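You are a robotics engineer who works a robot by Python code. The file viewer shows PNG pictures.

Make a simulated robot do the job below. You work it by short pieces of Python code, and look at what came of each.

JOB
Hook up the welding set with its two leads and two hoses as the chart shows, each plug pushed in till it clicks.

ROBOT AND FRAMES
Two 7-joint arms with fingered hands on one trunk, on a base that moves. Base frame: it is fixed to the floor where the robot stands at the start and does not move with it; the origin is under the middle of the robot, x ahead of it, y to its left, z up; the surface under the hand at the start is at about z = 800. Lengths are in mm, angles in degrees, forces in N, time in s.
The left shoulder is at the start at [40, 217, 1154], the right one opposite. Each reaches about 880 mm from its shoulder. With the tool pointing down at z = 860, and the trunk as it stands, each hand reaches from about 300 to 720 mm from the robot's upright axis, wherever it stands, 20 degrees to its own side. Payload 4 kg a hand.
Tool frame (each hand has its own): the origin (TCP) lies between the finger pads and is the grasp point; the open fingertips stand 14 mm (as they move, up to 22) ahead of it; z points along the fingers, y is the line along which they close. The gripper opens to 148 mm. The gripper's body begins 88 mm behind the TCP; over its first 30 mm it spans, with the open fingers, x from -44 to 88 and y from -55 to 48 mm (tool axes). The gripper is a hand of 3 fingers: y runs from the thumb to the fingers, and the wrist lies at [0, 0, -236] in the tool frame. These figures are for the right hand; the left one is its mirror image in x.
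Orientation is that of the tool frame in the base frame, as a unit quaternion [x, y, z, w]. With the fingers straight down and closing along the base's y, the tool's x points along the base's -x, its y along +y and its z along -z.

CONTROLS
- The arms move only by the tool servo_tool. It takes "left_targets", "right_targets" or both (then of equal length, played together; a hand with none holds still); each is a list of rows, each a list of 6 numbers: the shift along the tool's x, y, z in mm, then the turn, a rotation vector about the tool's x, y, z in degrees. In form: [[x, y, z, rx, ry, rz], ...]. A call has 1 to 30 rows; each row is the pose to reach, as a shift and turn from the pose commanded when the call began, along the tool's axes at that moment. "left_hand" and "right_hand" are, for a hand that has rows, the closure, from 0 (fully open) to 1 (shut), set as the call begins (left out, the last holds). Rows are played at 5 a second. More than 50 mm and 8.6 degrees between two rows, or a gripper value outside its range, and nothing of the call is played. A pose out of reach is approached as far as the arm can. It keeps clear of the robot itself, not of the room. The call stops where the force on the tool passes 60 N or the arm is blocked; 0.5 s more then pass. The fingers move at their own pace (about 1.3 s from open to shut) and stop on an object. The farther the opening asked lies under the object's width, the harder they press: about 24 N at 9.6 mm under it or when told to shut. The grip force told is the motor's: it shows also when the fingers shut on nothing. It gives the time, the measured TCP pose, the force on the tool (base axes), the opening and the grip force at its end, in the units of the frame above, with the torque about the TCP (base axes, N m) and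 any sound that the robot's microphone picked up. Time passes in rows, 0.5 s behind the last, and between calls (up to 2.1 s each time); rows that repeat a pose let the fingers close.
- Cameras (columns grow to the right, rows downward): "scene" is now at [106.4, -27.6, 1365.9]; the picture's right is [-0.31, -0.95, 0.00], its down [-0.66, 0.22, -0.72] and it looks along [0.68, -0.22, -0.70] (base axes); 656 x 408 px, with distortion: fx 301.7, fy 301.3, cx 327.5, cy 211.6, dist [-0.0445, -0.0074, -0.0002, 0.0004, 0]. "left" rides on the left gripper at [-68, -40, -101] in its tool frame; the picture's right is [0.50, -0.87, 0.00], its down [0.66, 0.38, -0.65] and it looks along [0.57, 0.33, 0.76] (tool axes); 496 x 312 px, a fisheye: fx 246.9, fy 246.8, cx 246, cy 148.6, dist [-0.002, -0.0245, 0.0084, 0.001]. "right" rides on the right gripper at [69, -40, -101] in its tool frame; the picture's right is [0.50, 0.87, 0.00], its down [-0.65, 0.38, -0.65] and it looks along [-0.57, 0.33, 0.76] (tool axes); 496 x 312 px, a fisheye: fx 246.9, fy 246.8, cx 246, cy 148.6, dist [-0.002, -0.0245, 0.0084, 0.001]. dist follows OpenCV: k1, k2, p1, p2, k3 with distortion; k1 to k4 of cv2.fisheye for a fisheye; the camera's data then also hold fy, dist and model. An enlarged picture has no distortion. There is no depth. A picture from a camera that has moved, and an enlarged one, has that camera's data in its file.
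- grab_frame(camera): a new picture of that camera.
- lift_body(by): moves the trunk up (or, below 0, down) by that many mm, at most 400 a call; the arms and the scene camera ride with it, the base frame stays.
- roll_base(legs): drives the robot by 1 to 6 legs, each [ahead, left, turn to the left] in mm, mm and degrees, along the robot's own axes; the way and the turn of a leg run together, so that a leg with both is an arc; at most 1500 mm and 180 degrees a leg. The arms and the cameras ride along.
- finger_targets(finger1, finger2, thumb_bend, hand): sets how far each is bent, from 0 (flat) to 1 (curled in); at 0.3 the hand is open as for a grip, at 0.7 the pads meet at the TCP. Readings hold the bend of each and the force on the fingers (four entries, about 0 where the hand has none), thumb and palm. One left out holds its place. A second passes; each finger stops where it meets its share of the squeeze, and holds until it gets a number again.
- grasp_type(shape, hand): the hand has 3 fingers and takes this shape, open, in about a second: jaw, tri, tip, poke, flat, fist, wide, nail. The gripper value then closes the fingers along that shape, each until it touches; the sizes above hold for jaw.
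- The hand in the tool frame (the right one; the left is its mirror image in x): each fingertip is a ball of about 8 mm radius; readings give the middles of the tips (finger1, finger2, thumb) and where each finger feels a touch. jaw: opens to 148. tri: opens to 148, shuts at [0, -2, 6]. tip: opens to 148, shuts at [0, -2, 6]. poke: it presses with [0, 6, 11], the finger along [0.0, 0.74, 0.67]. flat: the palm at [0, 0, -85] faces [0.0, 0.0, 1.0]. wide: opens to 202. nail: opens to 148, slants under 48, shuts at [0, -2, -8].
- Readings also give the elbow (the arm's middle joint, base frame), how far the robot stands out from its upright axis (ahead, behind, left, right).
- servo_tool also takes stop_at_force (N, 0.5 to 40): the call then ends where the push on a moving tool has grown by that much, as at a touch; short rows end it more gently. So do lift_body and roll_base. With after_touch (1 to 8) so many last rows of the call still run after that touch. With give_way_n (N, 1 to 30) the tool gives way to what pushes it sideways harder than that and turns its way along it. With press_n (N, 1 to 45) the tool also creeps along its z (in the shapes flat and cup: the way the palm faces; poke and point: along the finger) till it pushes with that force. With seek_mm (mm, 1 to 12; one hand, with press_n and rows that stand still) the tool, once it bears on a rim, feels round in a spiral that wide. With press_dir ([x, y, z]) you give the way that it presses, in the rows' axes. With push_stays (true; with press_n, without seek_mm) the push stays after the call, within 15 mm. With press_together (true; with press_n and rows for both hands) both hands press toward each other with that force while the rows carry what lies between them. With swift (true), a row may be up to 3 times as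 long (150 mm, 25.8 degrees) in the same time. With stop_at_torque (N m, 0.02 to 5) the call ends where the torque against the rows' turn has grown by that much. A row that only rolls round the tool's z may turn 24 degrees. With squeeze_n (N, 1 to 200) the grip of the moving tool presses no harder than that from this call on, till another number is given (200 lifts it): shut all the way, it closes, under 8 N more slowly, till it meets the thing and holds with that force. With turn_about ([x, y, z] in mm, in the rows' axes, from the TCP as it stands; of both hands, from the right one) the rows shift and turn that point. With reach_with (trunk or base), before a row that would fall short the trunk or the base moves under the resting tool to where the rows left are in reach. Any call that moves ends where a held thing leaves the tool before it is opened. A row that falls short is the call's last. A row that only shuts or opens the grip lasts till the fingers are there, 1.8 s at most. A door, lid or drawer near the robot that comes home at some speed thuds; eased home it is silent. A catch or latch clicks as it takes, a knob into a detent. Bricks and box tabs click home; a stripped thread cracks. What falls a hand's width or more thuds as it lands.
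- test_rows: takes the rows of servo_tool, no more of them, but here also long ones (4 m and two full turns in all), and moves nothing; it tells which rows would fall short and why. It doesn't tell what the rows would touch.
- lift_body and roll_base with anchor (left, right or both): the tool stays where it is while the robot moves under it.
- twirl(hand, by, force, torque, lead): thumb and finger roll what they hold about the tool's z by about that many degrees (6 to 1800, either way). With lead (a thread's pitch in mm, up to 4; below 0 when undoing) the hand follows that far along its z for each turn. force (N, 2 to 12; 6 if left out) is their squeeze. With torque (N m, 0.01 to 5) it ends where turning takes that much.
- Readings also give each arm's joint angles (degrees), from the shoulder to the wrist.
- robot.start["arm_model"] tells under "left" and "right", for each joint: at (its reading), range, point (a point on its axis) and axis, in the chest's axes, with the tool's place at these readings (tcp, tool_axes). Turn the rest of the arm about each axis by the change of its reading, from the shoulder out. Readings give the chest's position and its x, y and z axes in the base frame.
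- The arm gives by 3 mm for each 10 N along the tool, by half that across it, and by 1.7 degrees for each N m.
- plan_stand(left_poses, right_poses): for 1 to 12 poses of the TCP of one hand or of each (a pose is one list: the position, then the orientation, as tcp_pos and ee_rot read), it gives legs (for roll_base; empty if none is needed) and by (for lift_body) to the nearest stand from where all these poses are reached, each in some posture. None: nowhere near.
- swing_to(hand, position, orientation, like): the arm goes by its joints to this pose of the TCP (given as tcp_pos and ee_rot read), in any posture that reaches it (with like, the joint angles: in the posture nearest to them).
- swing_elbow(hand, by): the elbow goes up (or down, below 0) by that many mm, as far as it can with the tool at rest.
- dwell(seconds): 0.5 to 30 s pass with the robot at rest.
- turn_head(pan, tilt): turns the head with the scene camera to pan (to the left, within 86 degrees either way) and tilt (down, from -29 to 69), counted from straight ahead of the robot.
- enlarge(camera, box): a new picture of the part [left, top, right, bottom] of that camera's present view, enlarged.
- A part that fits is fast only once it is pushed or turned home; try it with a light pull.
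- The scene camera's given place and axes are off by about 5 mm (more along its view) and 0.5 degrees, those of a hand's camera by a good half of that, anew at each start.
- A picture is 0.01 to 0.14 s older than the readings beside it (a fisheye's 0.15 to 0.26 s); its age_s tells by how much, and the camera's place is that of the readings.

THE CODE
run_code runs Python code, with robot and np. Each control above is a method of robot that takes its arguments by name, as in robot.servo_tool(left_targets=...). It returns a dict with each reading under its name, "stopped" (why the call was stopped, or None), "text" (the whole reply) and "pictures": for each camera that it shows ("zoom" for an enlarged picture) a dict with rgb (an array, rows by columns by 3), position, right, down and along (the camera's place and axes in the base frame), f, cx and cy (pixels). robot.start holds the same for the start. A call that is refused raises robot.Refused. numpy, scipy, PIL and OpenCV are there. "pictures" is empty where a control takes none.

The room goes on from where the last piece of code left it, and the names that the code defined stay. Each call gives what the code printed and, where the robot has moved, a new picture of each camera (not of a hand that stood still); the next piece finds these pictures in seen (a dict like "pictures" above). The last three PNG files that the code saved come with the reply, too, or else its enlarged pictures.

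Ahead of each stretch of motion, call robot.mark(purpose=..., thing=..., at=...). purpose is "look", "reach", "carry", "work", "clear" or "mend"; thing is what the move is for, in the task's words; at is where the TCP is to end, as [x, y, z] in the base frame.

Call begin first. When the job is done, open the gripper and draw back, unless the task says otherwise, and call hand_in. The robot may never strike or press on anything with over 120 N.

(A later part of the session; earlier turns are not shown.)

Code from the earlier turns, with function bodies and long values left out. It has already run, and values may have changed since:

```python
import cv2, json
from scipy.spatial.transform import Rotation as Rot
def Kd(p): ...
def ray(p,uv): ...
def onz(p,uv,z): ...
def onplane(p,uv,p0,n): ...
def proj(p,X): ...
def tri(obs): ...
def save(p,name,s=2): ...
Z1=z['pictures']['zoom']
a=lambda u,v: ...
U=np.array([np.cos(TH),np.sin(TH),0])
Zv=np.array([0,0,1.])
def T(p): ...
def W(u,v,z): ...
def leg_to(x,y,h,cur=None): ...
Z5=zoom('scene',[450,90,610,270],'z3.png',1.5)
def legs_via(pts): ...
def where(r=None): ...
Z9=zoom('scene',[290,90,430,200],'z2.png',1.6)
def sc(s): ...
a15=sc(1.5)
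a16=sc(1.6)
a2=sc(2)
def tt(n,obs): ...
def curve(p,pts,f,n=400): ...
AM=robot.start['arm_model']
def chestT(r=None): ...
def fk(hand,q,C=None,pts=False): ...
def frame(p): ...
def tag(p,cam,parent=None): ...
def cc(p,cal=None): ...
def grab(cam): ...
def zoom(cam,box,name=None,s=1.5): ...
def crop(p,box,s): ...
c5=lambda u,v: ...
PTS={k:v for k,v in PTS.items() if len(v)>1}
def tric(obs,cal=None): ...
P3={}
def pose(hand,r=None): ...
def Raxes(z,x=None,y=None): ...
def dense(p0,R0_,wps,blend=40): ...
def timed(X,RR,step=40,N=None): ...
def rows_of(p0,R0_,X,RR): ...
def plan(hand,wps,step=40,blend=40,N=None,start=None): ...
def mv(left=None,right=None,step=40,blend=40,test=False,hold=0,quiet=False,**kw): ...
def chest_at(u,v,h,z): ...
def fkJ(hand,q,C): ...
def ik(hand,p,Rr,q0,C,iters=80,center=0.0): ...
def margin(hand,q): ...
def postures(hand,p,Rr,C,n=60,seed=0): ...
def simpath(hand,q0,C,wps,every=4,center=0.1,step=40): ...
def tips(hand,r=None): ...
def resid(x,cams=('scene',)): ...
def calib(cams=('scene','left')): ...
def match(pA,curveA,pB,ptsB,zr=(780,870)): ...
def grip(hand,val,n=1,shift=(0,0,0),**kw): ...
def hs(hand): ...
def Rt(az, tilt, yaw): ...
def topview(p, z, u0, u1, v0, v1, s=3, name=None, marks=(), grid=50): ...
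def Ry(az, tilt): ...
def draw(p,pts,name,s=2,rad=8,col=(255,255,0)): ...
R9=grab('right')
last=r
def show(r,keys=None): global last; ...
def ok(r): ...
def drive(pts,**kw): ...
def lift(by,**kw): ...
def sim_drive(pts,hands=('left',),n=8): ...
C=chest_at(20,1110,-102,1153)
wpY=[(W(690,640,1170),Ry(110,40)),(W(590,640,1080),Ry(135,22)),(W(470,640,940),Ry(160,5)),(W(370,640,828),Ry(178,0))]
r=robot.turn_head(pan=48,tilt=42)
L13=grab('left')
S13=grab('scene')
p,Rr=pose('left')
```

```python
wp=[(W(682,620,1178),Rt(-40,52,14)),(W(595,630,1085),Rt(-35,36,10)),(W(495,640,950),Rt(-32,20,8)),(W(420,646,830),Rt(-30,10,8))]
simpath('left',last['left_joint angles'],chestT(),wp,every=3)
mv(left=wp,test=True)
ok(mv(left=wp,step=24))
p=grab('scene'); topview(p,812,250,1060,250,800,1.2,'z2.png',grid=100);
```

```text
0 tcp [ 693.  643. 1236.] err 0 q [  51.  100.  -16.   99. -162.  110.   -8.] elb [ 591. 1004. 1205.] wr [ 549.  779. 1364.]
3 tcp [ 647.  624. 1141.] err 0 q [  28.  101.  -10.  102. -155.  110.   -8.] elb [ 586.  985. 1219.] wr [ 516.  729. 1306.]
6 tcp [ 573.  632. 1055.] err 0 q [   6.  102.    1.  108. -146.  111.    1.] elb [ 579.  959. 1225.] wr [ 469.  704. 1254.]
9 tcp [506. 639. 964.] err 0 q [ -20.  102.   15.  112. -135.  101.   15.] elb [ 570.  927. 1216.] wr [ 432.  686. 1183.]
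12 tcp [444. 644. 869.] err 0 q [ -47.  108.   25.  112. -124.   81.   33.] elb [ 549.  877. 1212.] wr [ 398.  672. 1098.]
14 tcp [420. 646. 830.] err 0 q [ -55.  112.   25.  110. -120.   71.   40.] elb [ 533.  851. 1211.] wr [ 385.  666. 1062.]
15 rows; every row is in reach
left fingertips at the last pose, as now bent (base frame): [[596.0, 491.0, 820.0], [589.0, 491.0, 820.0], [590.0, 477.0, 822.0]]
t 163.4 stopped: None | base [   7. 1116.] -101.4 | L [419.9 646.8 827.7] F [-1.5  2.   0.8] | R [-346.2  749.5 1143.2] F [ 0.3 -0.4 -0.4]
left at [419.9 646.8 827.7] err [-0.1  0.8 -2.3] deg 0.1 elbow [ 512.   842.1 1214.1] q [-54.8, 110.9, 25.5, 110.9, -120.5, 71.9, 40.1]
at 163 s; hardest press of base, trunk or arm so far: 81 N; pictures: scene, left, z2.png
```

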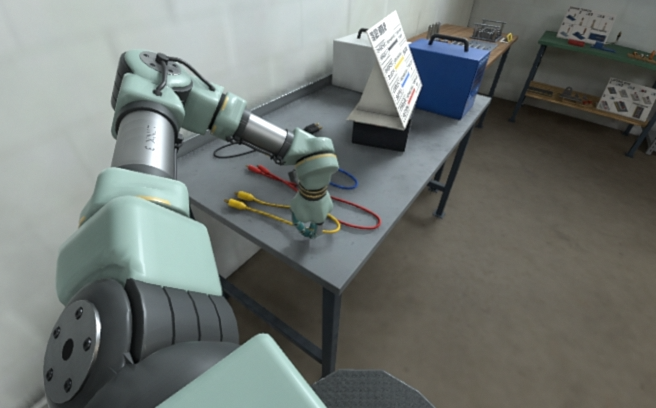

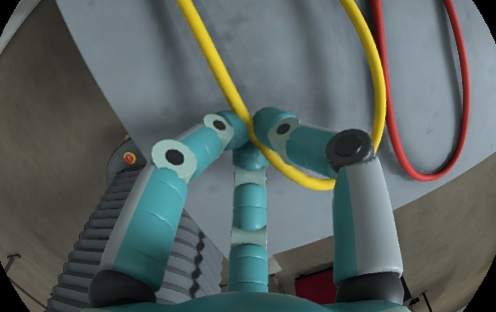

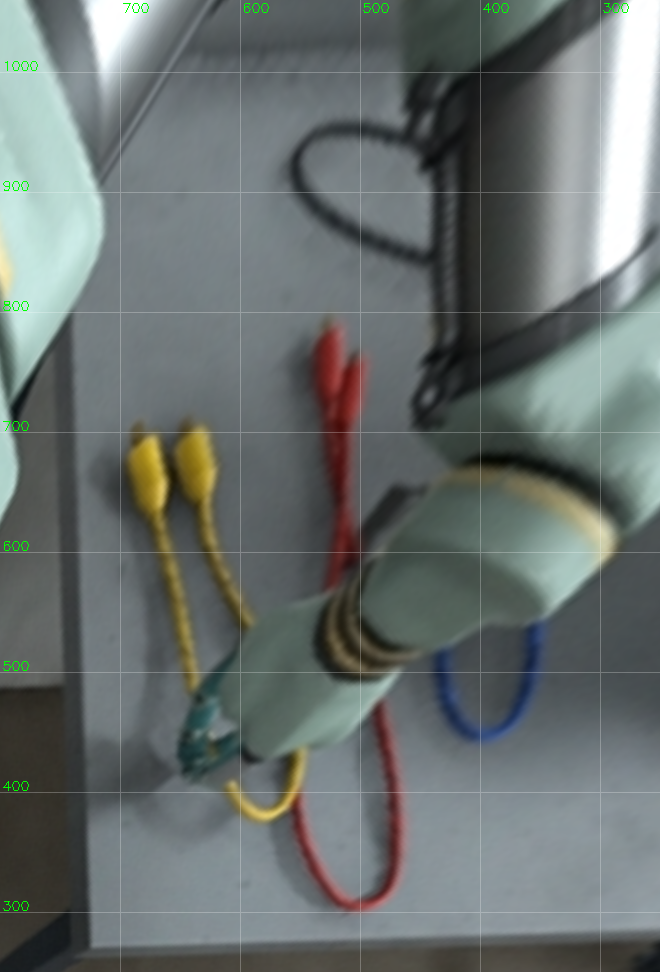

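```python
robot.mark(purpose='clear',thing='yellow work lead',at=list(W(400,660,950)))
r=grip('left',0.6,n=1)
p,Rr=pose('left')
ok(mv(left=[(p+W(-10,5,60),Rr),(p+W(-25,15,140),Rr)],step=35))
def Rplug(hand,d,alpha=40,roll=0):
    # plug axis d (toward the pin); hand leans forward by alpha; thumb on the inner side; roll>0 lowers the thumb
    d=np.array(d,float); d/=np.linalg.norm(d); lf=np.cross(Zv,d); lf/=np.linalg.norm(lf); up=np.cross(d,lf)
    z=d*np.sin(np.radians(alpha))-up*np.cos(np.radians(alpha)); sg=1 if hand=='left' else -1
    return Rot.from_rotvec(d*np.radians(roll*sg))*Raxes(z,y=lf*sg)
def az(a): return W(np.cos(np.radians(a)),np.sin(np.radians(a)),0)
C0=chest_at(0,0,0,1153)
for nm,P,Rr in [('travel',W(400,230,1080),Rplug('left',U)),('pick',W(720,150,818),Rplug('left',U)),('plug',W(560,100,862),Rplug('left',az(18)))]:
    qs=[q for q in postures('left',P,Rr,C0,n=80) if q[4]<0 and q[5]>0 and margin('left',q)>8]; qs.sort(key=lambda q:q[2]); print(nm)
    for q in qs[::max(1,len(qs)//5)]: print('     ',q.round(),T(fkJ('left',q,C0)[2][3]).round())
```

```text
t 165.4 stopped: None | base [   7. 1116.] -101.4 | L [417.3 645.3 823.6] F [-0.2  1.4  0.1] | R [-347.   749.8 1142.3] F [ 0.3  0.8 -0.1]
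   left w 59.1 F 0.1 bend [0.54, 0.54, 0.54] ff [0.1, 0.1, 0.0, 0.1, 0.0, 0.0] tips [[-32.6, 19.5, 6.7], [33.6, 19.1, 6.4], [0.0, -38.0, 6.2]] force [-0.2  1.4  0.1] tq [-0.02, 0.0, -0.01]
t 167.0 stopped: None | base [   7. 1116.] -101.5 | L [390.5 660.4 968.4] F [-0.5 -0.2  0.2] | R [-347.1  750.4 1142.3] F [-1.1  0.2  0.7]
left at [390.5 660.4 968.4] err [-1.8  0.   4.8] deg 0.3 elbow [ 516.3  875.9 1272.1] q [-29.2, 113.1, 22.3, 118.0, -113.2, 92.3, 30.3]
travel
pick
      [  86.   22. -115.   73. -144.   54.  -26.] [ 389.  328. 1118.]
plug
      [ 105.   10. -133.  110. -151.   82.   19.] [ 397.  260. 1230.]
at 167 s; hardest press of base, trunk or arm so far: 81 N; pictures: scene, left
```

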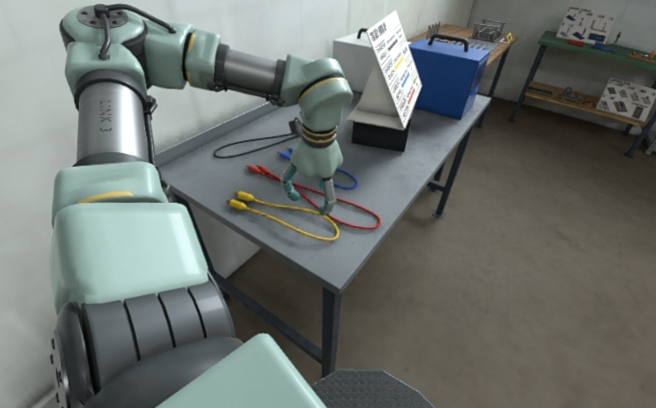

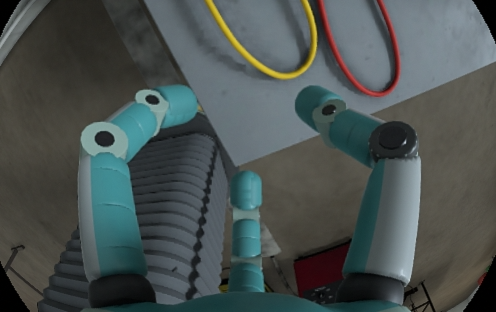

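```python
def fam(hand,P,Rr,C,n=150,k=5,mm=6):
    qs=[q for q in postures(hand,P,Rr,C,n=n) if margin(hand,q)>mm]
    G={}
    for q in qs: G.setdefault((int(np.sign(q[5])),int(q[1]>90)),[]).append(q)
    for key,L in sorted(G.items()):
        L.sort(key=lambda q:q[2])
        for q in L[::max(1,len(L)//k)]: print('    ',key,q.round(),'elb',T(fkJ(hand,q,C)[2][3]).round(),'m',round(margin(hand,q)))
for nm,P,Rr in [('travel',W(480,260,1060),Rplug('left',U)),('pick',W(720,150,818),Rplug('left',U)),('plug',W(600,150,862),Rplug('left',az(18)))]:
    print(nm); fam('left',P,Rr,C0,k=4)
```

```text
travel
     (-1, 0) [ 112.   61.  -96.  137.   98.  -98. -162.] elb [ 232.  522. 1226.] m 7
     (-1, 0) [ 107.   61.  -90.  137.   99. -102. -161.] elb [ 236.  522. 1212.] m 7
     (-1, 0) [ 102.   61.  -84.  137.  101. -106. -161.] elb [ 240.  522. 1199.] m 7
     (-1, 0) [ 101.   61.  -83.  137.  101. -106. -161.] elb [ 241.  522. 1197.] m 7
     (-1, 0) [  98.   61.  -79.  137.  102. -109. -160.] elb [ 244.  521. 1188.] m 7
     (-1, 0) [  81.   57.  -57.  137.  109. -125. -156.] elb [ 261.  510. 1135.] m 7
     (-1, 0) [  72.   53.  -45.  137.  116. -138. -151.] elb [ 274.  495. 1100.] m 7
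     (-1, 1) [ -41.  126.   48.  137.   88.  -74. -163.] elb [ 208.  500. 1318.] m 7
     (-1, 1) [ -58.  120.   70.  137.   94.  -90. -163.] elb [ 223.  518. 1258.] m 7
     (1, 0) [ 117.   60. -103.  137. -141.   94.  -39.] elb [ 228.  521. 1241.] m 7
     (1, 0) [ 106.   61.  -89.  137. -145.  103.  -45.] elb [ 237.  522. 1210.] m 7
     (1, 0) [  92.   60.  -72.  137. -151.  114.  -54.] elb [ 249.  519. 1171.] m 7
     (1, 1) [ -55.  121.   67.  137. -138.   88.  -34.] elb [ 221.  517. 1265.] m 7
     (1, 1) [ -57.  120.   70.  137. -139.   90.  -36.] elb [ 223.  518. 1258.] m 7
pick
     (-1, 0) [ 63.  23. -71.  74.  55. -76. 165.] elb [ 357.  333. 1008.] m 7
     (-1, 0) [ 54.  18. -50.  73.  48. -84. 155.] elb [340. 306. 961.] m 17
     (-1, 0) [ 49.  13. -37.  73.  42. -88. 147.] elb [329. 279. 935.] m 25
     (-1, 0) [ 42.  -4.  -8.  73.  24. -91. 125.] elb [308. 190. 905.] m 19
     (1, 0) [  86.   22. -115.   73. -144.   54.  -26.] elb [ 389.  328. 1118.] m 20
     (1, 0) [  75.   24.  -93.   73. -155.   65.  -42.] elb [ 375.  340. 1064.] m 9
     (1, 0) [  42.   -4.   -6.   73.  149.   91. -109.] elb [308. 186. 904.] m 15
     (1, 0) [  42.  -12.    6.   73.  141.   89. -119.] elb [304. 144. 909.] m 11
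plug
     (-1, 0) [  93.   25. -116.  105.   73.  -91. -131.] elb [ 384.  346. 1160.] m 31
     (-1, 0) [  55.   24.  -61.  105.   65. -127. -150.] elb [331. 341. 967.] m 22
     (-1, 0) [  52.   23.  -58.  105.   64. -129. -152.] elb [326. 335. 956.] m 20
     (-1, 0) [  43.   16.  -43.  105.   56. -134. -163.] elb [303. 296. 910.] m 9
     (-1, 0) [  29.  -16.   -5.  105.   12. -119.  143.] elb [241. 113. 865.] m 7
     (1, 0) [ 105.   17. -135.  105. -150.   74.   14.] elb [ 390.  302. 1227.] m 12
     (1, 0) [ 49.  21. -53. 105. 147. 131. -70.] elb [319. 325. 941.] m 17
     (1, 0) [ 36.   6. -29. 105. 124. 134. -98.] elb [279. 241. 876.] m 29
     (1, 0) [  31.   -7.  -14.  105.  114.  127. -112.] elb [253. 163. 860.] m 16
at 167 s; hardest press of base, trunk or arm so far: 81 N; pictures: none, as the robot has not moved
```

```python
def ikm(hand,p,Rr,q0,C,n=25):
    q,e=ik(hand,p,Rr,q0,C); rg=np.array(AM[hand]['range'])
    if e>1: return q,-1
    for i in range(n):
        x,Rm,P,A=fkJ(hand,q,C); J=np.r_[np.cross(A,x-P).T,300*A.T]; nv=np.linalg.svd(J)[2][-1]
        f=lambda q:np.sum(np.exp(-np.delete(np.minimum(q-rg[:,0],rg[:,1]-q),3)/12))
        s=min([4,-4,0],key=lambda s:f(q+s*nv))
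        if s==0: break
        q2,e=ik(hand,p,Rr,q+s*nv,C)
        if e>1: break
        q=q2
    return q,round(float(np.delete(np.minimum(q-rg[:,0],rg[:,1]-q),3).min()))
flip=Rot.from_euler('z',180,degrees=True)
seeds={'front+':([95,25,-115,90,-140,70,-10],0),'rear-':([70,25,-80,90,65,-100,10],1),'front-':([90,25,-110,90,70,-90,-140],0),'rear+':([95,25,-115,90,-140,70,150],1)}
for zt in (1053,1153,1253):
  for nm,(q0,fl) in seeds.items():
    out=[]
    for P,yw in [((720,120,818),0),((720,300,818),0),((620,200,818),0),((560,100,862),18),((600,250,862),18),((600,100,862),0),((600,300,862),0),((700,200,862),0),((600,200,980),0)]:
        Rr=Rplug('left',az(yw)); Rr=Rr*flip if fl else Rr
        q,m=ikm('left',W(*P),Rr,q0,chest_at(0,0,0,zt)); out.append(m)
    print(zt,nm,out,q.round())
```

```text
1053 front+ [27, 32, 14, 21, 16, 19, 21, 29, 31] [ 116.   42. -107.  111. -133.   83.  -40.]
1053 rear- [45, 63, 64, 45, 56, 52, 73, 57, 59] [  98.   43.  -80.  111.   97. -105.   10.]
1053 front- [-1, -1, 11, 45, 24, 19, -1, -1, -1] [ 111.   43. -100.  111.   95.  -89. -171.]
1053 rear+ [22, 32, 10, 3, 9, 11, 19, 25, 28] [ 113.   42. -102.  111. -136.   87.  137.]
1153 front+ [21, 27, 2, 12, 6, 8, 8, 21, 20] [ 109.   41. -115.  114. -144.   74.  -26.]
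1153 rear- [43, 61, 62, 45, 61, 51, 76, 56, 63] [  82.   43.  -78.  114.   81. -101.   10.]
1153 front- [3, -1, 16, 45, 27, 24, 7, 2, 8] [ 112.   40. -120.  114.   76.  -71. -164.]
1153 rear+ [15, 25, 1, -1, 1, 1, 7, 16, 16] [ 102.   43. -105.  114. -148.   82.  147.]
1253 front+ [18, 25, -1, 4, -1, -1, -1, 13, 7] [  99.   39. -121.  111. -157.   69.  -15.]
1253 rear- [38, 55, 58, 44, 61, 49, 72, 52, 65] [ 65.  42. -74. 111.  65. -95.   6.]
1253 front- [4, 0, 20, 42, 28, 26, 14, 9, 16] [  99.   38. -122.  111.   60.  -68. -156.]
1253 rear+ [11, 22, -1, -1, -1, -1, -1, 10, 4] [  90.   42. -108.  111. -160.   77.  155.]
at 167 s; hardest press of base, trunk or arm so far: 81 N; pictures: none, as the robot has not moved
```

```python
print('red machine',[T(onz(R9,q,0)) for q in [(90,165),(65,180),(78,75),(28,70)]])
def robframe():
    x,y,h=last['robot x, y, heading']; return np.array([x,y,0.]),Rot.from_euler('z',h,degrees=True)
def rel2w(p,Rr=None):
    # pose given as if the robot stood at the table frame's origin with heading 0
    o,Rb=robframe(); Rc=Rb*Rot.from_euler('z',17.5,degrees=True)
    return o+Rc.apply(W(*p)),(Rc*Rr if Rr is not None else None)
Pt,Rtv=rel2w((440,240,1150),Rplug('left',U,12))
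q,m=ikm('left',Pt,Rtv,[125,45,-95,115,-120,125,-60],chestT()); print(q.round(),m,T(Pt))
robot.mark(purpose='clear',thing='yellow work lead',at=list(Pt))
r=robot.swing_to(hand='left',position=Pt.tolist(),orientation=Rtv.as_quat().tolist(),like=q.tolist()); show(r); ok(r); print(r['left_joint angles'],r['stands out'])
sim_drive([(-110,650,-45),(-90,-50,0),(-40,-560,0)],hands=('left','right'),n=4)
```

```text
red machine [array([-1575.2,   -84.7,     0. ]), array([-2088.2,  -254.7,     0. ]), array([-1199. ,   730.6,     0. ]), array([-1699.2,   932.5,     0. ])]
[ 124.   45.  -95.  107. -112.  119.  -68.] 45 [ 154.5  636.9 1150. ]
t 172.8 stopped: None | base [   7. 1116.] -101.5 | L [ 155.1  636.  1149.6] F [0.1 1.  0.1] | R [-346.9  750.4 1142.5] F [-0.4  0.1  0.5]
[123.9, 45.6, -93.6, 108.2, -112.4, 120.2, -68.0] [516.0, 278.0, 542.0, 530.0]
base [ -65. 1014.] -87 edge 449 {'left_tcp_pos': [196.0, 585.0], 'left_elbow': [401.0, 769.0], 'right_tcp_pos': [-319.0, 573.0], 'right_elbow': [-536.0, 733.0]}
base [-110.  898.] -73 edge 424 {'left_tcp_pos': [247.0, 545.0], 'left_elbow': [401.0, 773.0], 'right_tcp_pos': [-249.0, 408.0], 'right_elbow': [-498.0, 510.0]}
base [-125.  774.] -59 edge 405 {'left_tcp_pos': [307.0, 519.0], 'left_elbow': [401.0, 778.0], 'right_tcp_pos': [-141.0, 265.0], 'right_elbow': [-407.0, 303.0]}
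base [-110.  650.] -45 edge 387 {'left_tcp_pos': [372.0, 509.0], 'left_elbow': [399.0, 783.0], 'right_tcp_pos': [-1.0, 153.0], 'right_elbow': [-268.0, 125.0]}
base [-157.  477.] -34 edge 437 {'left_tcp_pos': [343.0, 432.0], 'left_elbow': [317.0, 706.0], 'right_tcp_pos': [47.0, 11.0], 'right_elbow': [-210.0, -69.0]}
base [-170.  298.] -23 edge 452 {'left_tcp_pos': [330.0, 352.0], 'left_elbow': [250.0, 615.0], 'right_tcp_pos': [122.0, -119.0], 'right_elbow': [-115.0, -248.0]}
base [-147.  120.] -11 edge 433 {'left_tcp_pos': [332.0, 270.0], 'left_elbow': [203.0, 513.0], 'right_tcp_pos': [220.0, -232.0], 'right_elbow': [13.0, -405.0]}
base [-90. -50.] 0 edge 379 {'left_tcp_pos': [351.0, 191.0], 'left_elbow': [176.0, 404.0], 'right_tcp_pos': [339.0, -324.0], 'right_elbow': [169.0, -533.0]}
base [ -78. -178.] 0 edge 368 {'left_tcp_pos': [363.0, 63.0], 'left_elbow': [189.0, 277.0], 'right_tcp_pos': [351.0, -452.0], 'right_elbow': [182.0, -661.0]}
base [ -65. -305.] 0 edge 358 {'left_tcp_pos': [376.0, -64.0], 'left_elbow': [201.0, 149.0], 'right_tcp_pos': [364.0, -579.0], 'right_elbow': [194.0, -788.0]}
base [ -53. -433.] 0 edge 348 {'left_tcp_pos': [388.0, -192.0], 'left_elbow': [214.0, 22.0], 'right_tcp_pos': [376.0, -707.0], 'right_elbow': [207.0, -916.0]}
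base [ -40. -560.] 0 edge 337 {'left_tcp_pos': [401.0, -319.0], 'left_elbow': [226.0, -106.0], 'right_tcp_pos': [389.0, -834.0], 'right_elbow': [219.0, -1043.0]}
at 173 s; hardest press of base, trunk or arm so far: 81 N; pictures: scene, left
```

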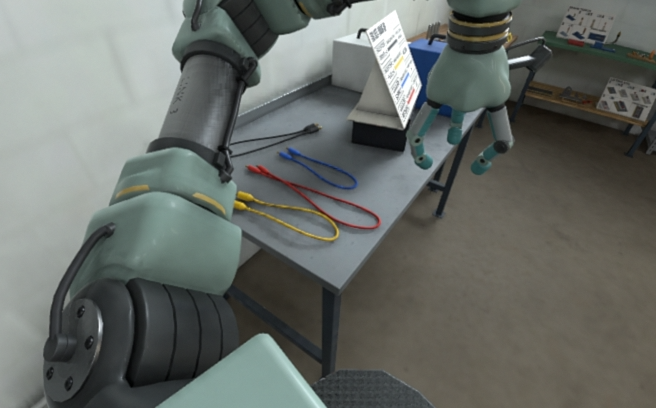

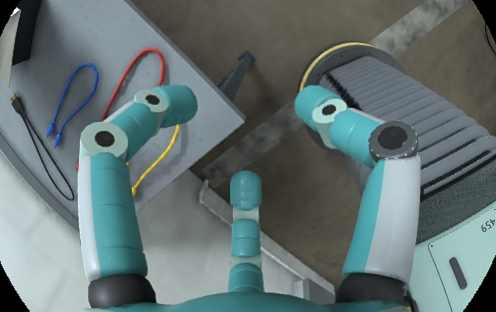

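```python
h1=tric([(Z1,a(627,150)),(Z5,a15(513,136))]); h2=tric([(Z1,a(770,225)),(Z9,a16(718,92))]); print(T(h1[0]),h1[1],T(h2[0]),h2[1])
print('feet',T(onz(cc(Z1),a(617,196),1050)),T(onz(cc(Z1),a(781,301),1050)))
assert max(h1[0][2],h2[0][2])<1105
robot.mark(purpose='look',thing='WORK socket and cooler',at=list(W(400,-320,1150)))
drive([(-110,650,-45),(-90,-50,0),(-40,-570,0)])
r=robot.turn_head(pan=5,tilt=42); show(r)
S14=grab('scene'); save(S14,'s.png',2); L14=grab('left'); R14=grab('right')
```

```text
[ 575.4 -386.3 1091.3] [0.3, 0.3] [ 443.  -389.  1095.8] [1.2, 1.2]
feet [ 593.9 -390.5 1050. ] [ 433.7 -394.  1050. ]
t 182.3 stopped: None | base [  -9. -563.] 1.6 | L [ 434.4 -307.8 1147.4] F [-0.7  0.2 -0.6] | R [ 435.9 -822.8 1141.6] F [0.3 0.5 0.2]
   > cut short: leg 1
t 183.8 stopped: None | base [ -10. -563.] 1.5 | L [ 434.7 -308.6 1147.9] F [-0.8  0.3 -0.4] | R [ 435.9 -823.3 1140.7] F [-0.2  0.5 -0.2]
at 184 s; hardest press of base, trunk or arm so far: 81 N; pictures: scene, right, left, s.png
```

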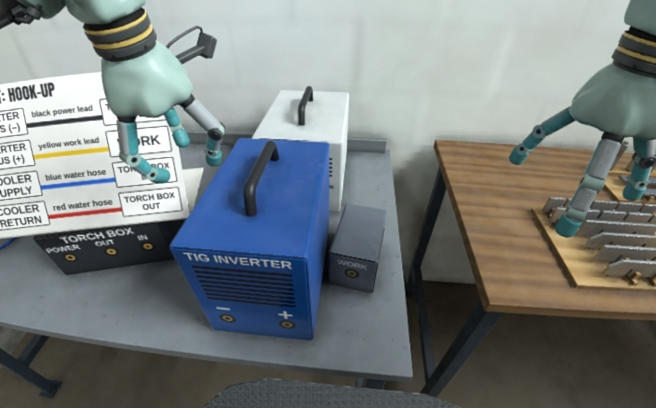

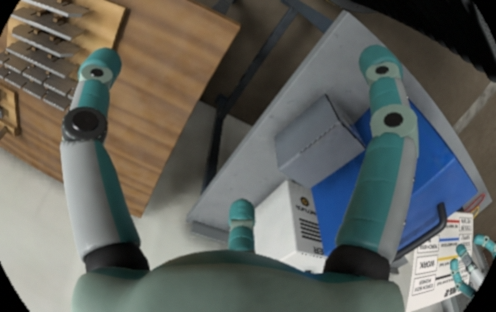

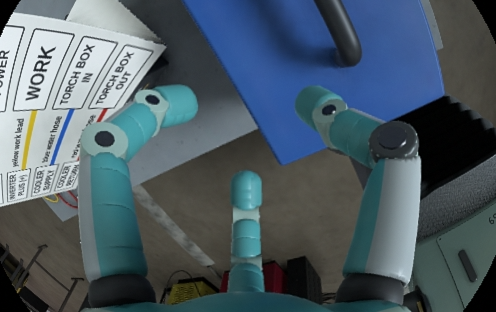

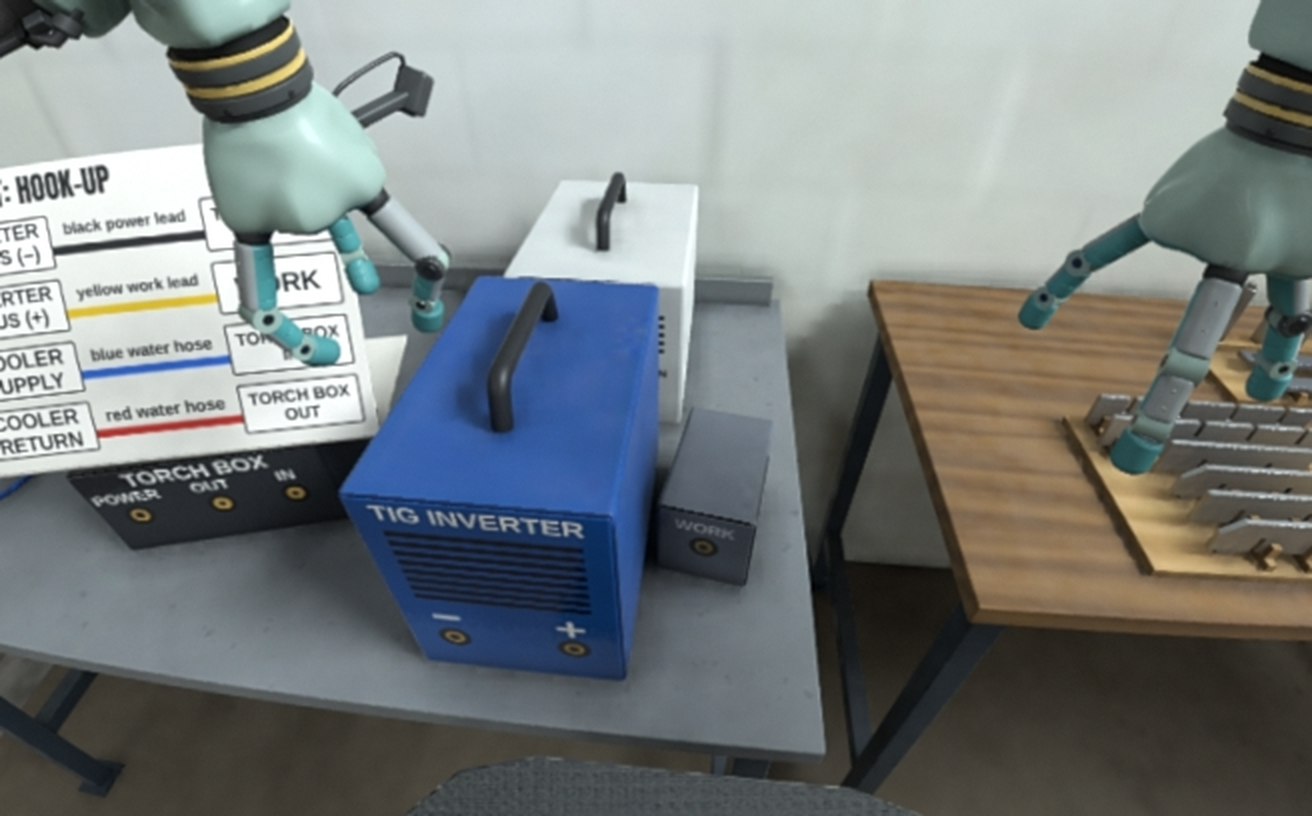

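```python
Z30=zoom('right',[255,160,355,275],'z1.png',1.8)
Z31=zoom('scene',[300,130,400,305],'z2.png',1.8)
Z32=zoom('scene',[165,235,335,345],'z3.png',1.6)
```

```text
at 184 s; hardest press of base, trunk or arm so far: 81 N; pictures: z1.png, z2.png, z3.png
```

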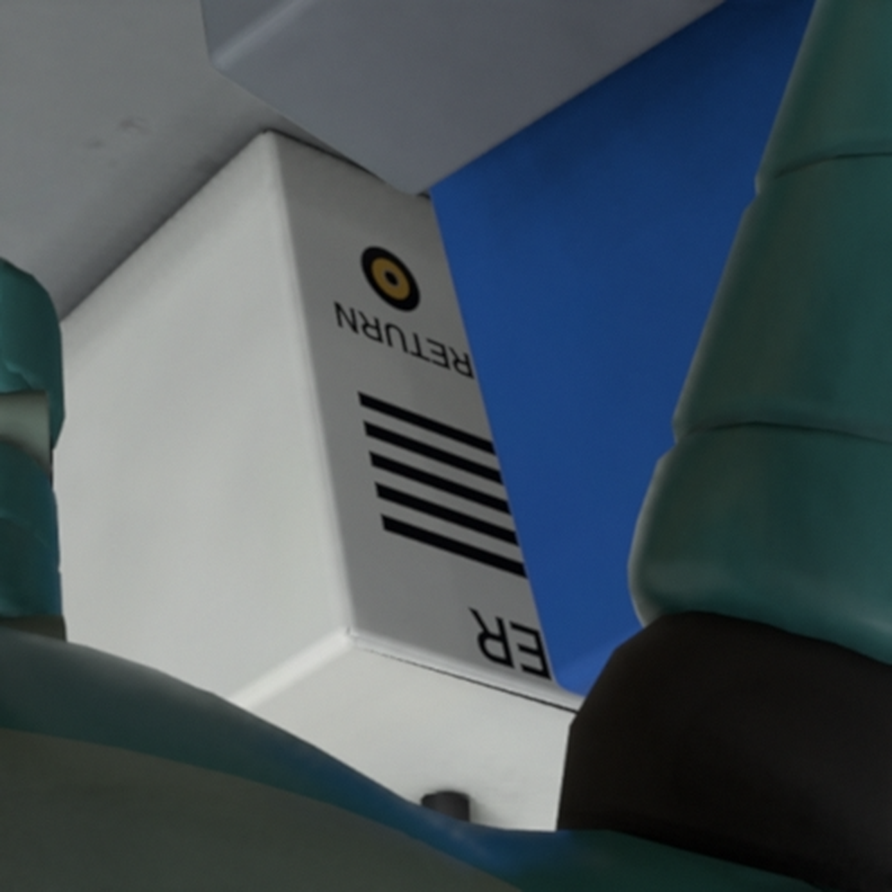

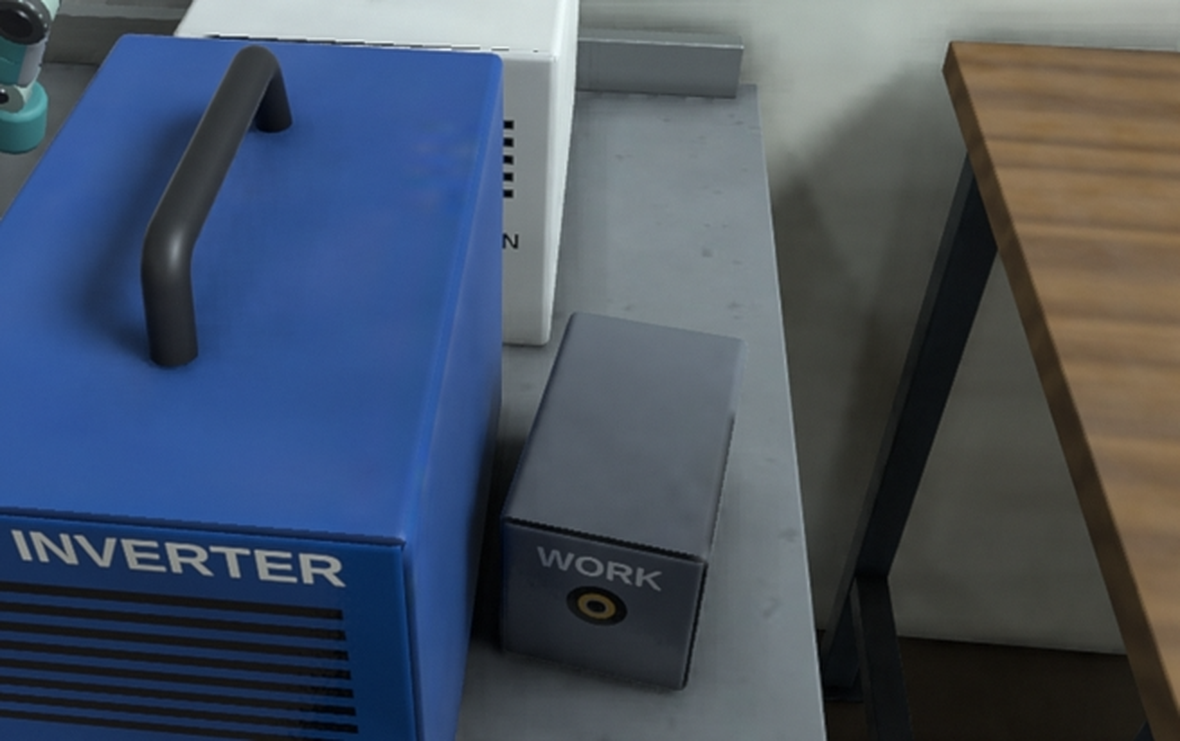

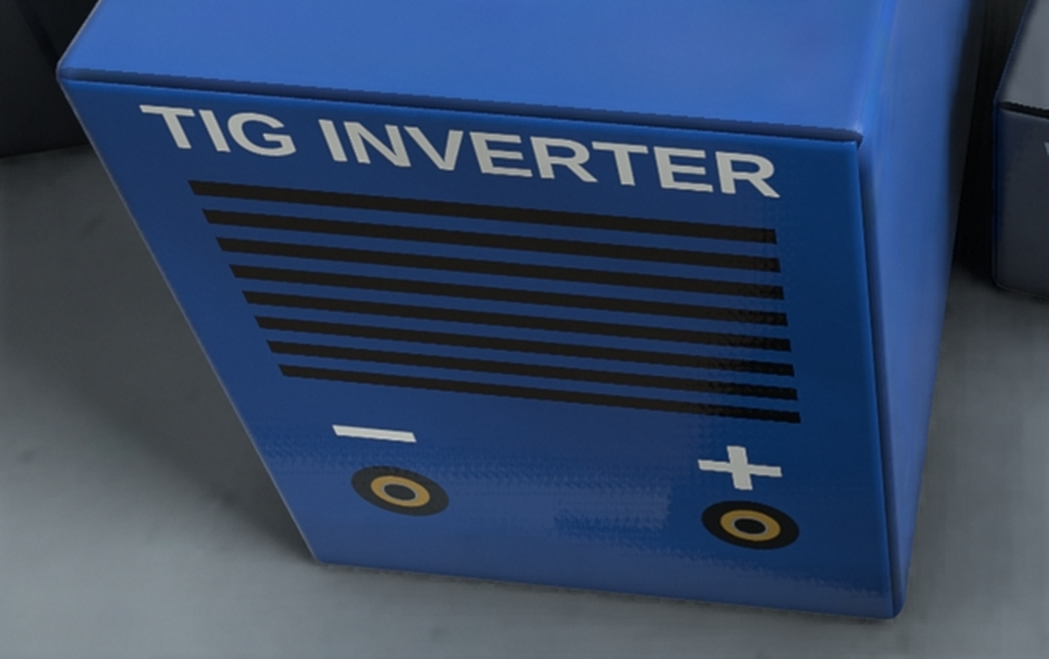

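```python
a18=sc(1.8)
PTS['MINUS'].append((Z32,a16(400,491))); PTS['PLUS'].append((Z32,a16(750,525)))
PTS['inv FL bot'].append((Z32,a16(315,562)))
PTS['cooler FR top'].append((Z31,a18(553,55))); PTS['cooler FR top'].append((Z30,a18(350,636)))
PTS['cooler FR bot']=[(Z31,a18(547,345)),(Z30,a18(269,130))]
PTS['inv BR top'].append((Z31,a18(500,57)))
PTS['inv BL top'].append((Z31,a18(119,37)))
PTS['N']=[(Z31,a18(519,234)),(Z30,a18(337,330))]
PTS['grille']=[(Z31,a18(514,121)),(Z30,a18(384,529))]
PTS['work BL top']=[(Z31,a18(572,314)),(Z30,a18(414,192))]
PTS['work BR top']=[(Z31,a18(742,341)),(Z30,a18(214,68))]
PTS['POWER'].append((S14,a2(141,515))); PTS['OUT'].append((S14,a2(222,503))); PTS['IN'].append((S14,a2(295,493)))
PTS['table FR']=[(S14,a2(825,747)),(R14,(344,11)),(S13,a2(981,196))]
PTS['hfoot']=[(Z31,a18(174,357)),(Z1,a(781,301)),(L14,(350,58))]
calib(('scene','left','right'))
for k in ['MINUS','PLUS','POWER','OUT','IN','inv FL bot','inv BR top','inv BL top','cooler FR top','cooler FR bot','cooler FL top','N','grille','work BL top','work BR top','table FR','hfoot','chart BR']:
    X,e=tric(PTS[k]); P3[k]=X; print(k,T(X),e)
n=np.cross(Zv,P3['cooler FL top']-P3['cooler FR top']); n/=np.linalg.norm(n); print(T(n*100))
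P3['RETURN']=onplane(cc(Z30),a18(391,278),P3['N'],n); print('RETURN',T(P3['RETURN']))
print('work front bottom',T(onz(cc(Z31),a18(503,655),802)),T(onz(cc(Z31),a18(685,689),802)),'top',T(onz(cc(Z31),a18(503,521),P3['work BL top'][2])),T(onz(cc(Z31),a18(707,561),P3['work BL top'][2])))
print('inv FR bot',T(onz(cc(Z32),a16(898,618),802)))
```

```text
scene [1.39, 1.3, 0.31, 0.28, -0.55, -0.45]
left [2.06, -0.83, -0.1, 0.4, -0.98, 0.07]
right [1.58, 1.6, -2.68, -0.45, 0.64, 0.48]
cost 61.29737293245878
MINUS [ 349.8 -339.2  861.2] [1.4, 0.5, 0.8, 0.1]
PLUS [ 353.6 -449.4  861.3] [0.8, 0.2, 0.8]
POWER [435.4  66.8 861.9] [0.7, 1.0, 0.9, 1.2, 0.1]
OUT [464.5 -18.  862.5] [0.5, 1.0, 1.0, 0.9, 0.4]
IN [490.9 -93.6 862.7] [0.9, 0.3, 0.6, 0.2]
inv FL bot [ 351.1 -297.9  807.3] [1.1, 1.6, 2.2, 2.8]
inv BR top [ 668.3 -483.2 1049.5] [0.9, 0.7, 0.4]
inv BL top [ 663.7 -286.8 1048.8] [1.4, 1.7, 0.8]
cooler FR top [ 726.7 -505.6 1019.5] [0.9, 0.7, 0.8, 0.4, 1.5]
cooler FR bot [ 721.2 -508.3  811. ] [0.3, 0.3]
cooler FL top [ 721.  -296.7 1019. ] [0.6, 0.6]
N [ 723.3 -488.4  898.9] [0.7, 0.7]
grille [ 723.  -484.7  978.1] [0.3, 0.3]
work BL top [ 640.6 -527.7  908.2] [0.2, 0.2]
work BR top [ 628.2 -621.2  909.7] [0.2, 0.2]
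table FR [ 319.9 -681.2  800. ] [2.6, 2.3, 1.5]
hfoot [ 428.8 -393.  1052.6] [0.4, 2.0, 1.9]
chart BR [ 528.  -210.3  938.6] [2.2, 4.9, 2.7]
[-100.    -2.7    0. ]
RETURN [ 722.3 -453.6  862.9]
work front bottom [ 485.4 -508.8  802. ] [ 477.1 -604.   802. ] top [ 487.  -508.3  908.2] [ 475.5 -603.5  908.2]
inv FR bot [ 356.9 -492.3  802. ]
at 184 s; hardest press of base, trunk or arm so far: 81 N; pictures: none, as the robot has not moved
```

```python
Rin=Rt(0,0,1.5)
robot.mark(purpose='reach',thing='inverter handle',at=list(W(511,-386,1072)))
wp=[(W(500,-378,1150),Rin),(W(511,-384,1120),Rin),(W(511,-384,1073),Rin)]
mv(left=wp,test=True)
ok(mv(left=wp,left_hand=0.38,step=22,blend=25)); hs('left')
Z33=zoom('scene',[200,90,350,240],'z1.png',1.6)
```

```text
6 rows; every row is in reach
left fingertips at the last pose, as now bent (base frame): [[405.0, -509.0, 1069.0], [341.0, -491.0, 1069.0], [357.0, -555.0, 1069.0]]
t 186.9 stopped: None | base [  -9. -563.] 1.5 | L [ 506.7 -383.8 1074.4] F [-0.7  0.3 -0.4] | R [ 435.7 -823.8 1140.7] F [-0.3  0.1  0. ]
left at [ 506.7 -383.8 1074.4] err [-4.3  0.2  1.4] deg 0.3 elbow [ 319.4 -169.3 1279.8] q [113.0, 32.0, -97.2, 89.8, -109.9, 116.6, -71.8]
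   left w 91.8 F 0.1 bend [0.45, 0.45, 0.45] ff [0.0, 0.0, 0.1, 0.0, 0.1, 0.1] tips [[-45.8, 27.3, 6.1], [46.8, 27.2, 5.5], [-0.2, -54.5, 5.8]] force [-0.7  0.3 -0.4] tq [0.05, -0.04, -0.02]
at 187 s; hardest press of base, trunk or arm so far: 81 N; pictures: scene, left, z1.png
```

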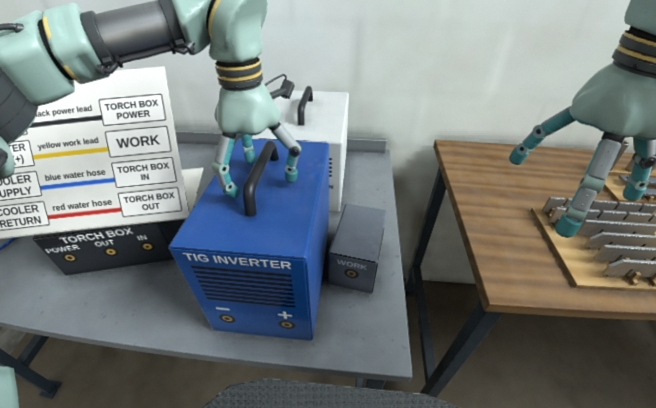

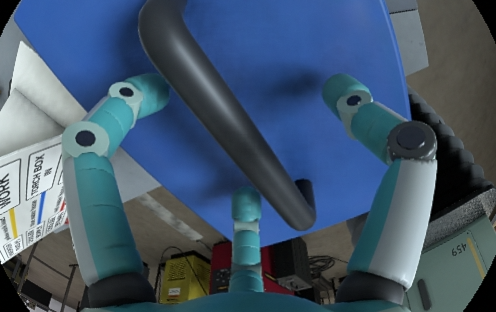

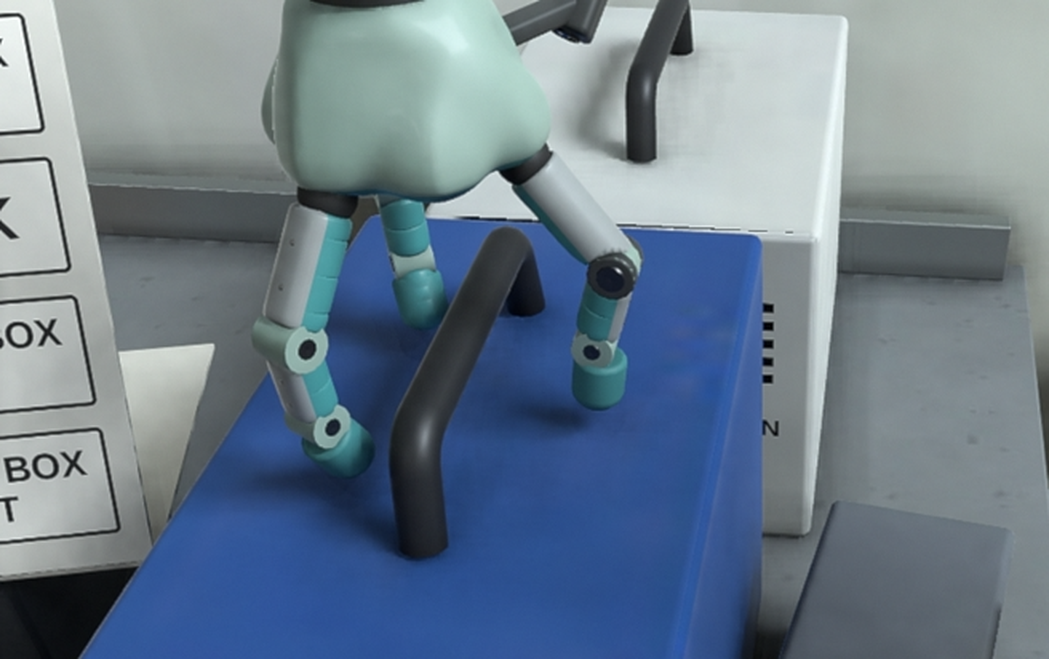

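```python
r=grip('left',1.0,n=5,shift=W(4,-6,0))
robot.mark(purpose='carry',thing='inverter',at=list(W(511,-390,1110)))
p,Rr=pose('left')
r=mv(left=[(p+Zv*28,Rr)],step=3,stop_at_force=30); hs('left')
Z34=zoom('scene',[160,110,380,350],'z1.png',1.6)
```

```text
t 188.5 stopped: None | base [ -10. -563.] 1.5 | L [ 510.6 -387.8 1076.2] F [ 0.2 -0.9  0.1] | R [ 436.7 -823.8 1140.1] F [ 0.1  0.6 -0.5]
   left w 50.8 F 0.1 bend [0.55, 0.55, 0.57] ff [0.0, 0.0, 0.1, 0.0, 0.0, 0.0] tips [[-29.9, 17.1, 5.9], [31.4, 17.8, 5.4], [-0.5, -33.5, 6.2]] force [ 0.2 -0.9  0.1] tq [-0.01, -0.04, 0.0]
t 191.8 stopped: stopped in row 11 (left hand): the force on the tool changed by as much as was asked; the commanded pose now lies on the row's line, as far along as the tool got | base [  -9. -563.] 1.5 | L [ 512.  -386.8 1085.1] F [-0.2  6.  -5.9] | R [ 436.8 -822.9 1140.5] F [-0.6  0.1 -0.1]
left at [ 512.  -386.8 1085.1] err [  1.5   1.  -19.1] deg 0.7 elbow [ 325.3 -180.2 1288.3] q [114.4, 30.1, -98.1, 86.9, -109.1, 118.0, -73.7]
   left w 0.8 F 24.3 bend [0.7, 0.69, 0.69] ff [30.0, 0.0, 0.1, 0.0, 23.5, 0.0] tips [[-3.7, 7.5, 7.2], [6.6, 8.1, 6.6], [-0.3, -12.0, 6.5]] force [-0.2  6.  -5.9] tq [-0.02, 0.01, 0.0]
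at 192 s; hardest press of base, trunk or arm so far: 81 N; pictures: scene, left, z1.png
```

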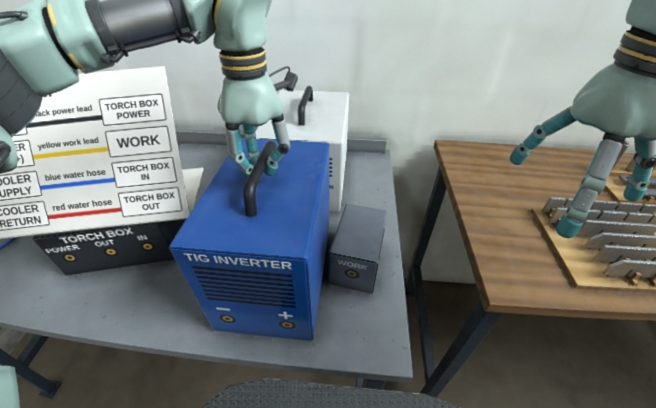

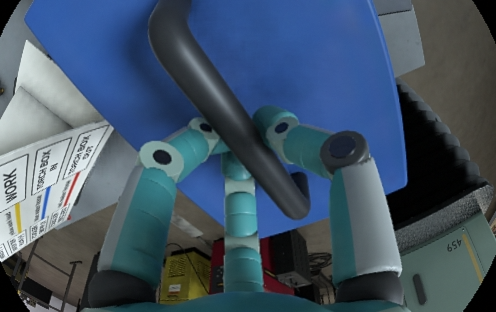

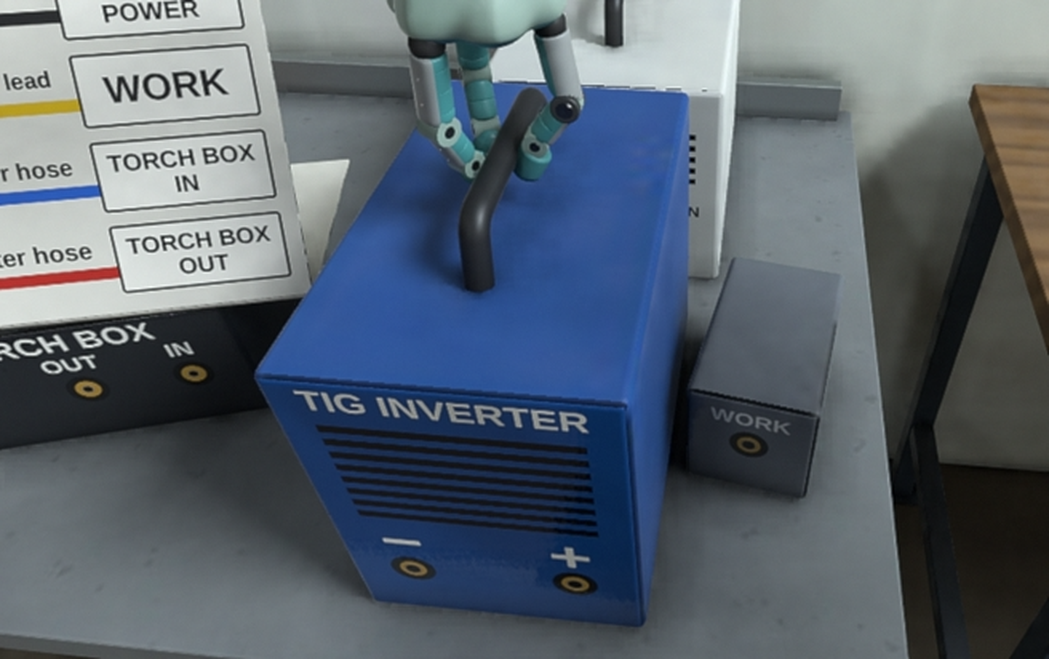

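```python
def diffim(p,q,box):
    A=cv2.cvtColor(p['rgb'],cv2.COLOR_RGB2GRAY).astype(np.float32); B=cv2.cvtColor(q['rgb'],cv2.COLOR_RGB2GRAY).astype(np.float32)
    l,t,r_,b=box; return np.round(cv2.phaseCorrelate(A[t:b,l:r_].copy(),B[t:b,l:r_].copy(),cv2.createHanningWindow((r_-l,b-t),cv2.CV_32F))[0],2).tolist()
Za=zoom('scene',[165,235,390,345])
print(Za['rgb'].shape)
p,Rr=pose('left')
robot.mark(purpose='work',thing='inverter',at=list(p+W(0,-20,-3)))
r=mv(left=[(p+W(0,-6,-4),Rr),(p+W(0,-22,-4),Rr)],step=2.5,blend=0,stop_at_force=38); hs('left')
Zb=zoom('scene',[165,235,390,345],'z1.png',1.5)
print('inverter',diffim(Za,Zb,(40,60,380,200)),'work',diffim(Za,Zb,(490,60,620,220)))
```

```text
(412, 656, 3)
t 194.5 stopped: None | base [  -9. -563.] 1.6 | L [ 512.5 -397.5 1082.6] F [-4.  32.2 -0.3] | R [ 435.2 -821.2 1142. ] F [0.8 0.4 0.2]
left at [ 512.5 -397.5 1082.6] err [ 0.5 11.4  1.5] deg 1.0 elbow [ 331.1 -189.6 1287. ] q [113.5, 28.4, -97.1, 86.6, -109.3, 117.1, -70.9]
   left w 1.3 F 23.8 bend [0.69, 0.68, 0.71] ff [9.7, 7.4, 0.0, 0.0, 16.1, 0.0] tips [[-3.0, 11.8, 7.0], [6.3, 12.5, 5.8], [0.1, -4.5, 3.1]] force [-4.  32.2 -0.3] tq [-0.12, 0.0, -0.03]
inverter [16.8, -2.61] work [7.21, -0.0]
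at 194 s; hardest press of base, trunk or arm so far: 81 N; pictures: scene, left, z1.png
```

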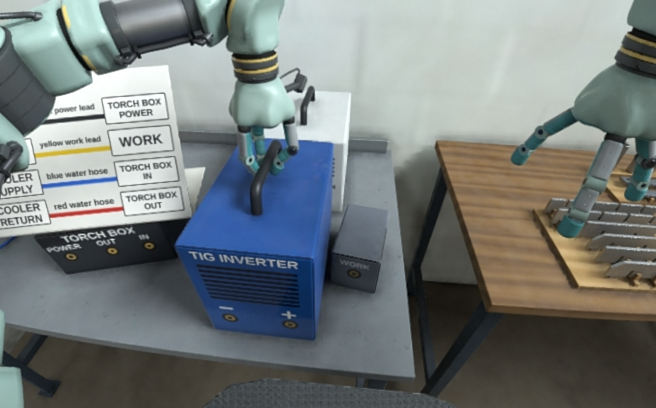

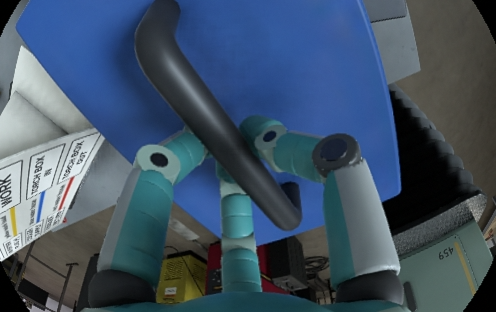

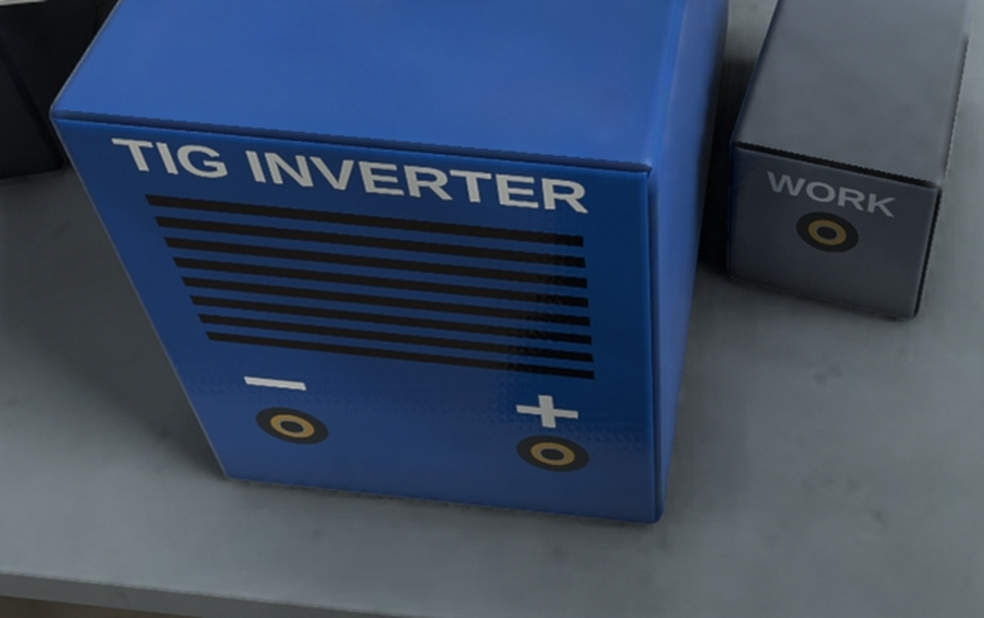

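```python
print(T(Za['position']),T(Zb['position']))
def track(p,q,uv,w=22,s=50):
    A=cv2.cvtColor(p['rgb'],cv2.COLOR_RGB2GRAY);B=cv2.cvtColor(q['rgb'],cv2.COLOR_RGB2GRAY); x,y=int(uv[0]),int(uv[1])
    t=A[max(0,y-w):y+w,max(0,x-w):x+w]; x0,y0=max(0,x-w-s),max(0,y-w-s); m=cv2.matchTemplate(B[y0:y+w+s,x0:x+w+s],t,cv2.TM_CCOEFF_NORMED)
    j,i=np.unravel_index(m.argmax(),m.shape); return np.array([x0+i+(x-max(0,x-w)),y0+j+(y-max(0,y-w))],float),m.max()
for n,uv,pl in [('TIG',a15(150,155),351),('R',a15(560,195),355),('minus',a15(292,425),350),('plus',a15(552,453),354),('work',a15(827,232),481)]:
    u2,sc_=track(Zb,Za,uv); uv=np.floor(uv)
    print(n,T(onplane(cc(Za),u2,W(pl,0,0),U)),T(onplane(cc(Zb),uv,W(pl,0,0),U)),round(float(sc_),2))
```

```text
[ 104.4 -552.6 1368.9] [ 102.8 -546.1 1368.9]
TIG [ 351.  -324.7 1032.8] [ 351.  -328.4 1035. ] 0.96
R [ 355.  -462.1 1032.2] [ 355.  -465.9 1032.7] 0.97
minus [ 350.  -338.7  860.6] [ 350.  -339.4  862.7] 0.98
plus [ 354.  -447.7  859.6] [ 354.  -449.1  860. ] 0.97
work [ 481.  -555.1  859.2] [ 481.  -555.2  859.1] 0.98
at 194 s; hardest press of base, trunk or arm so far: 81 N; pictures: none, as the robot has not moved
```

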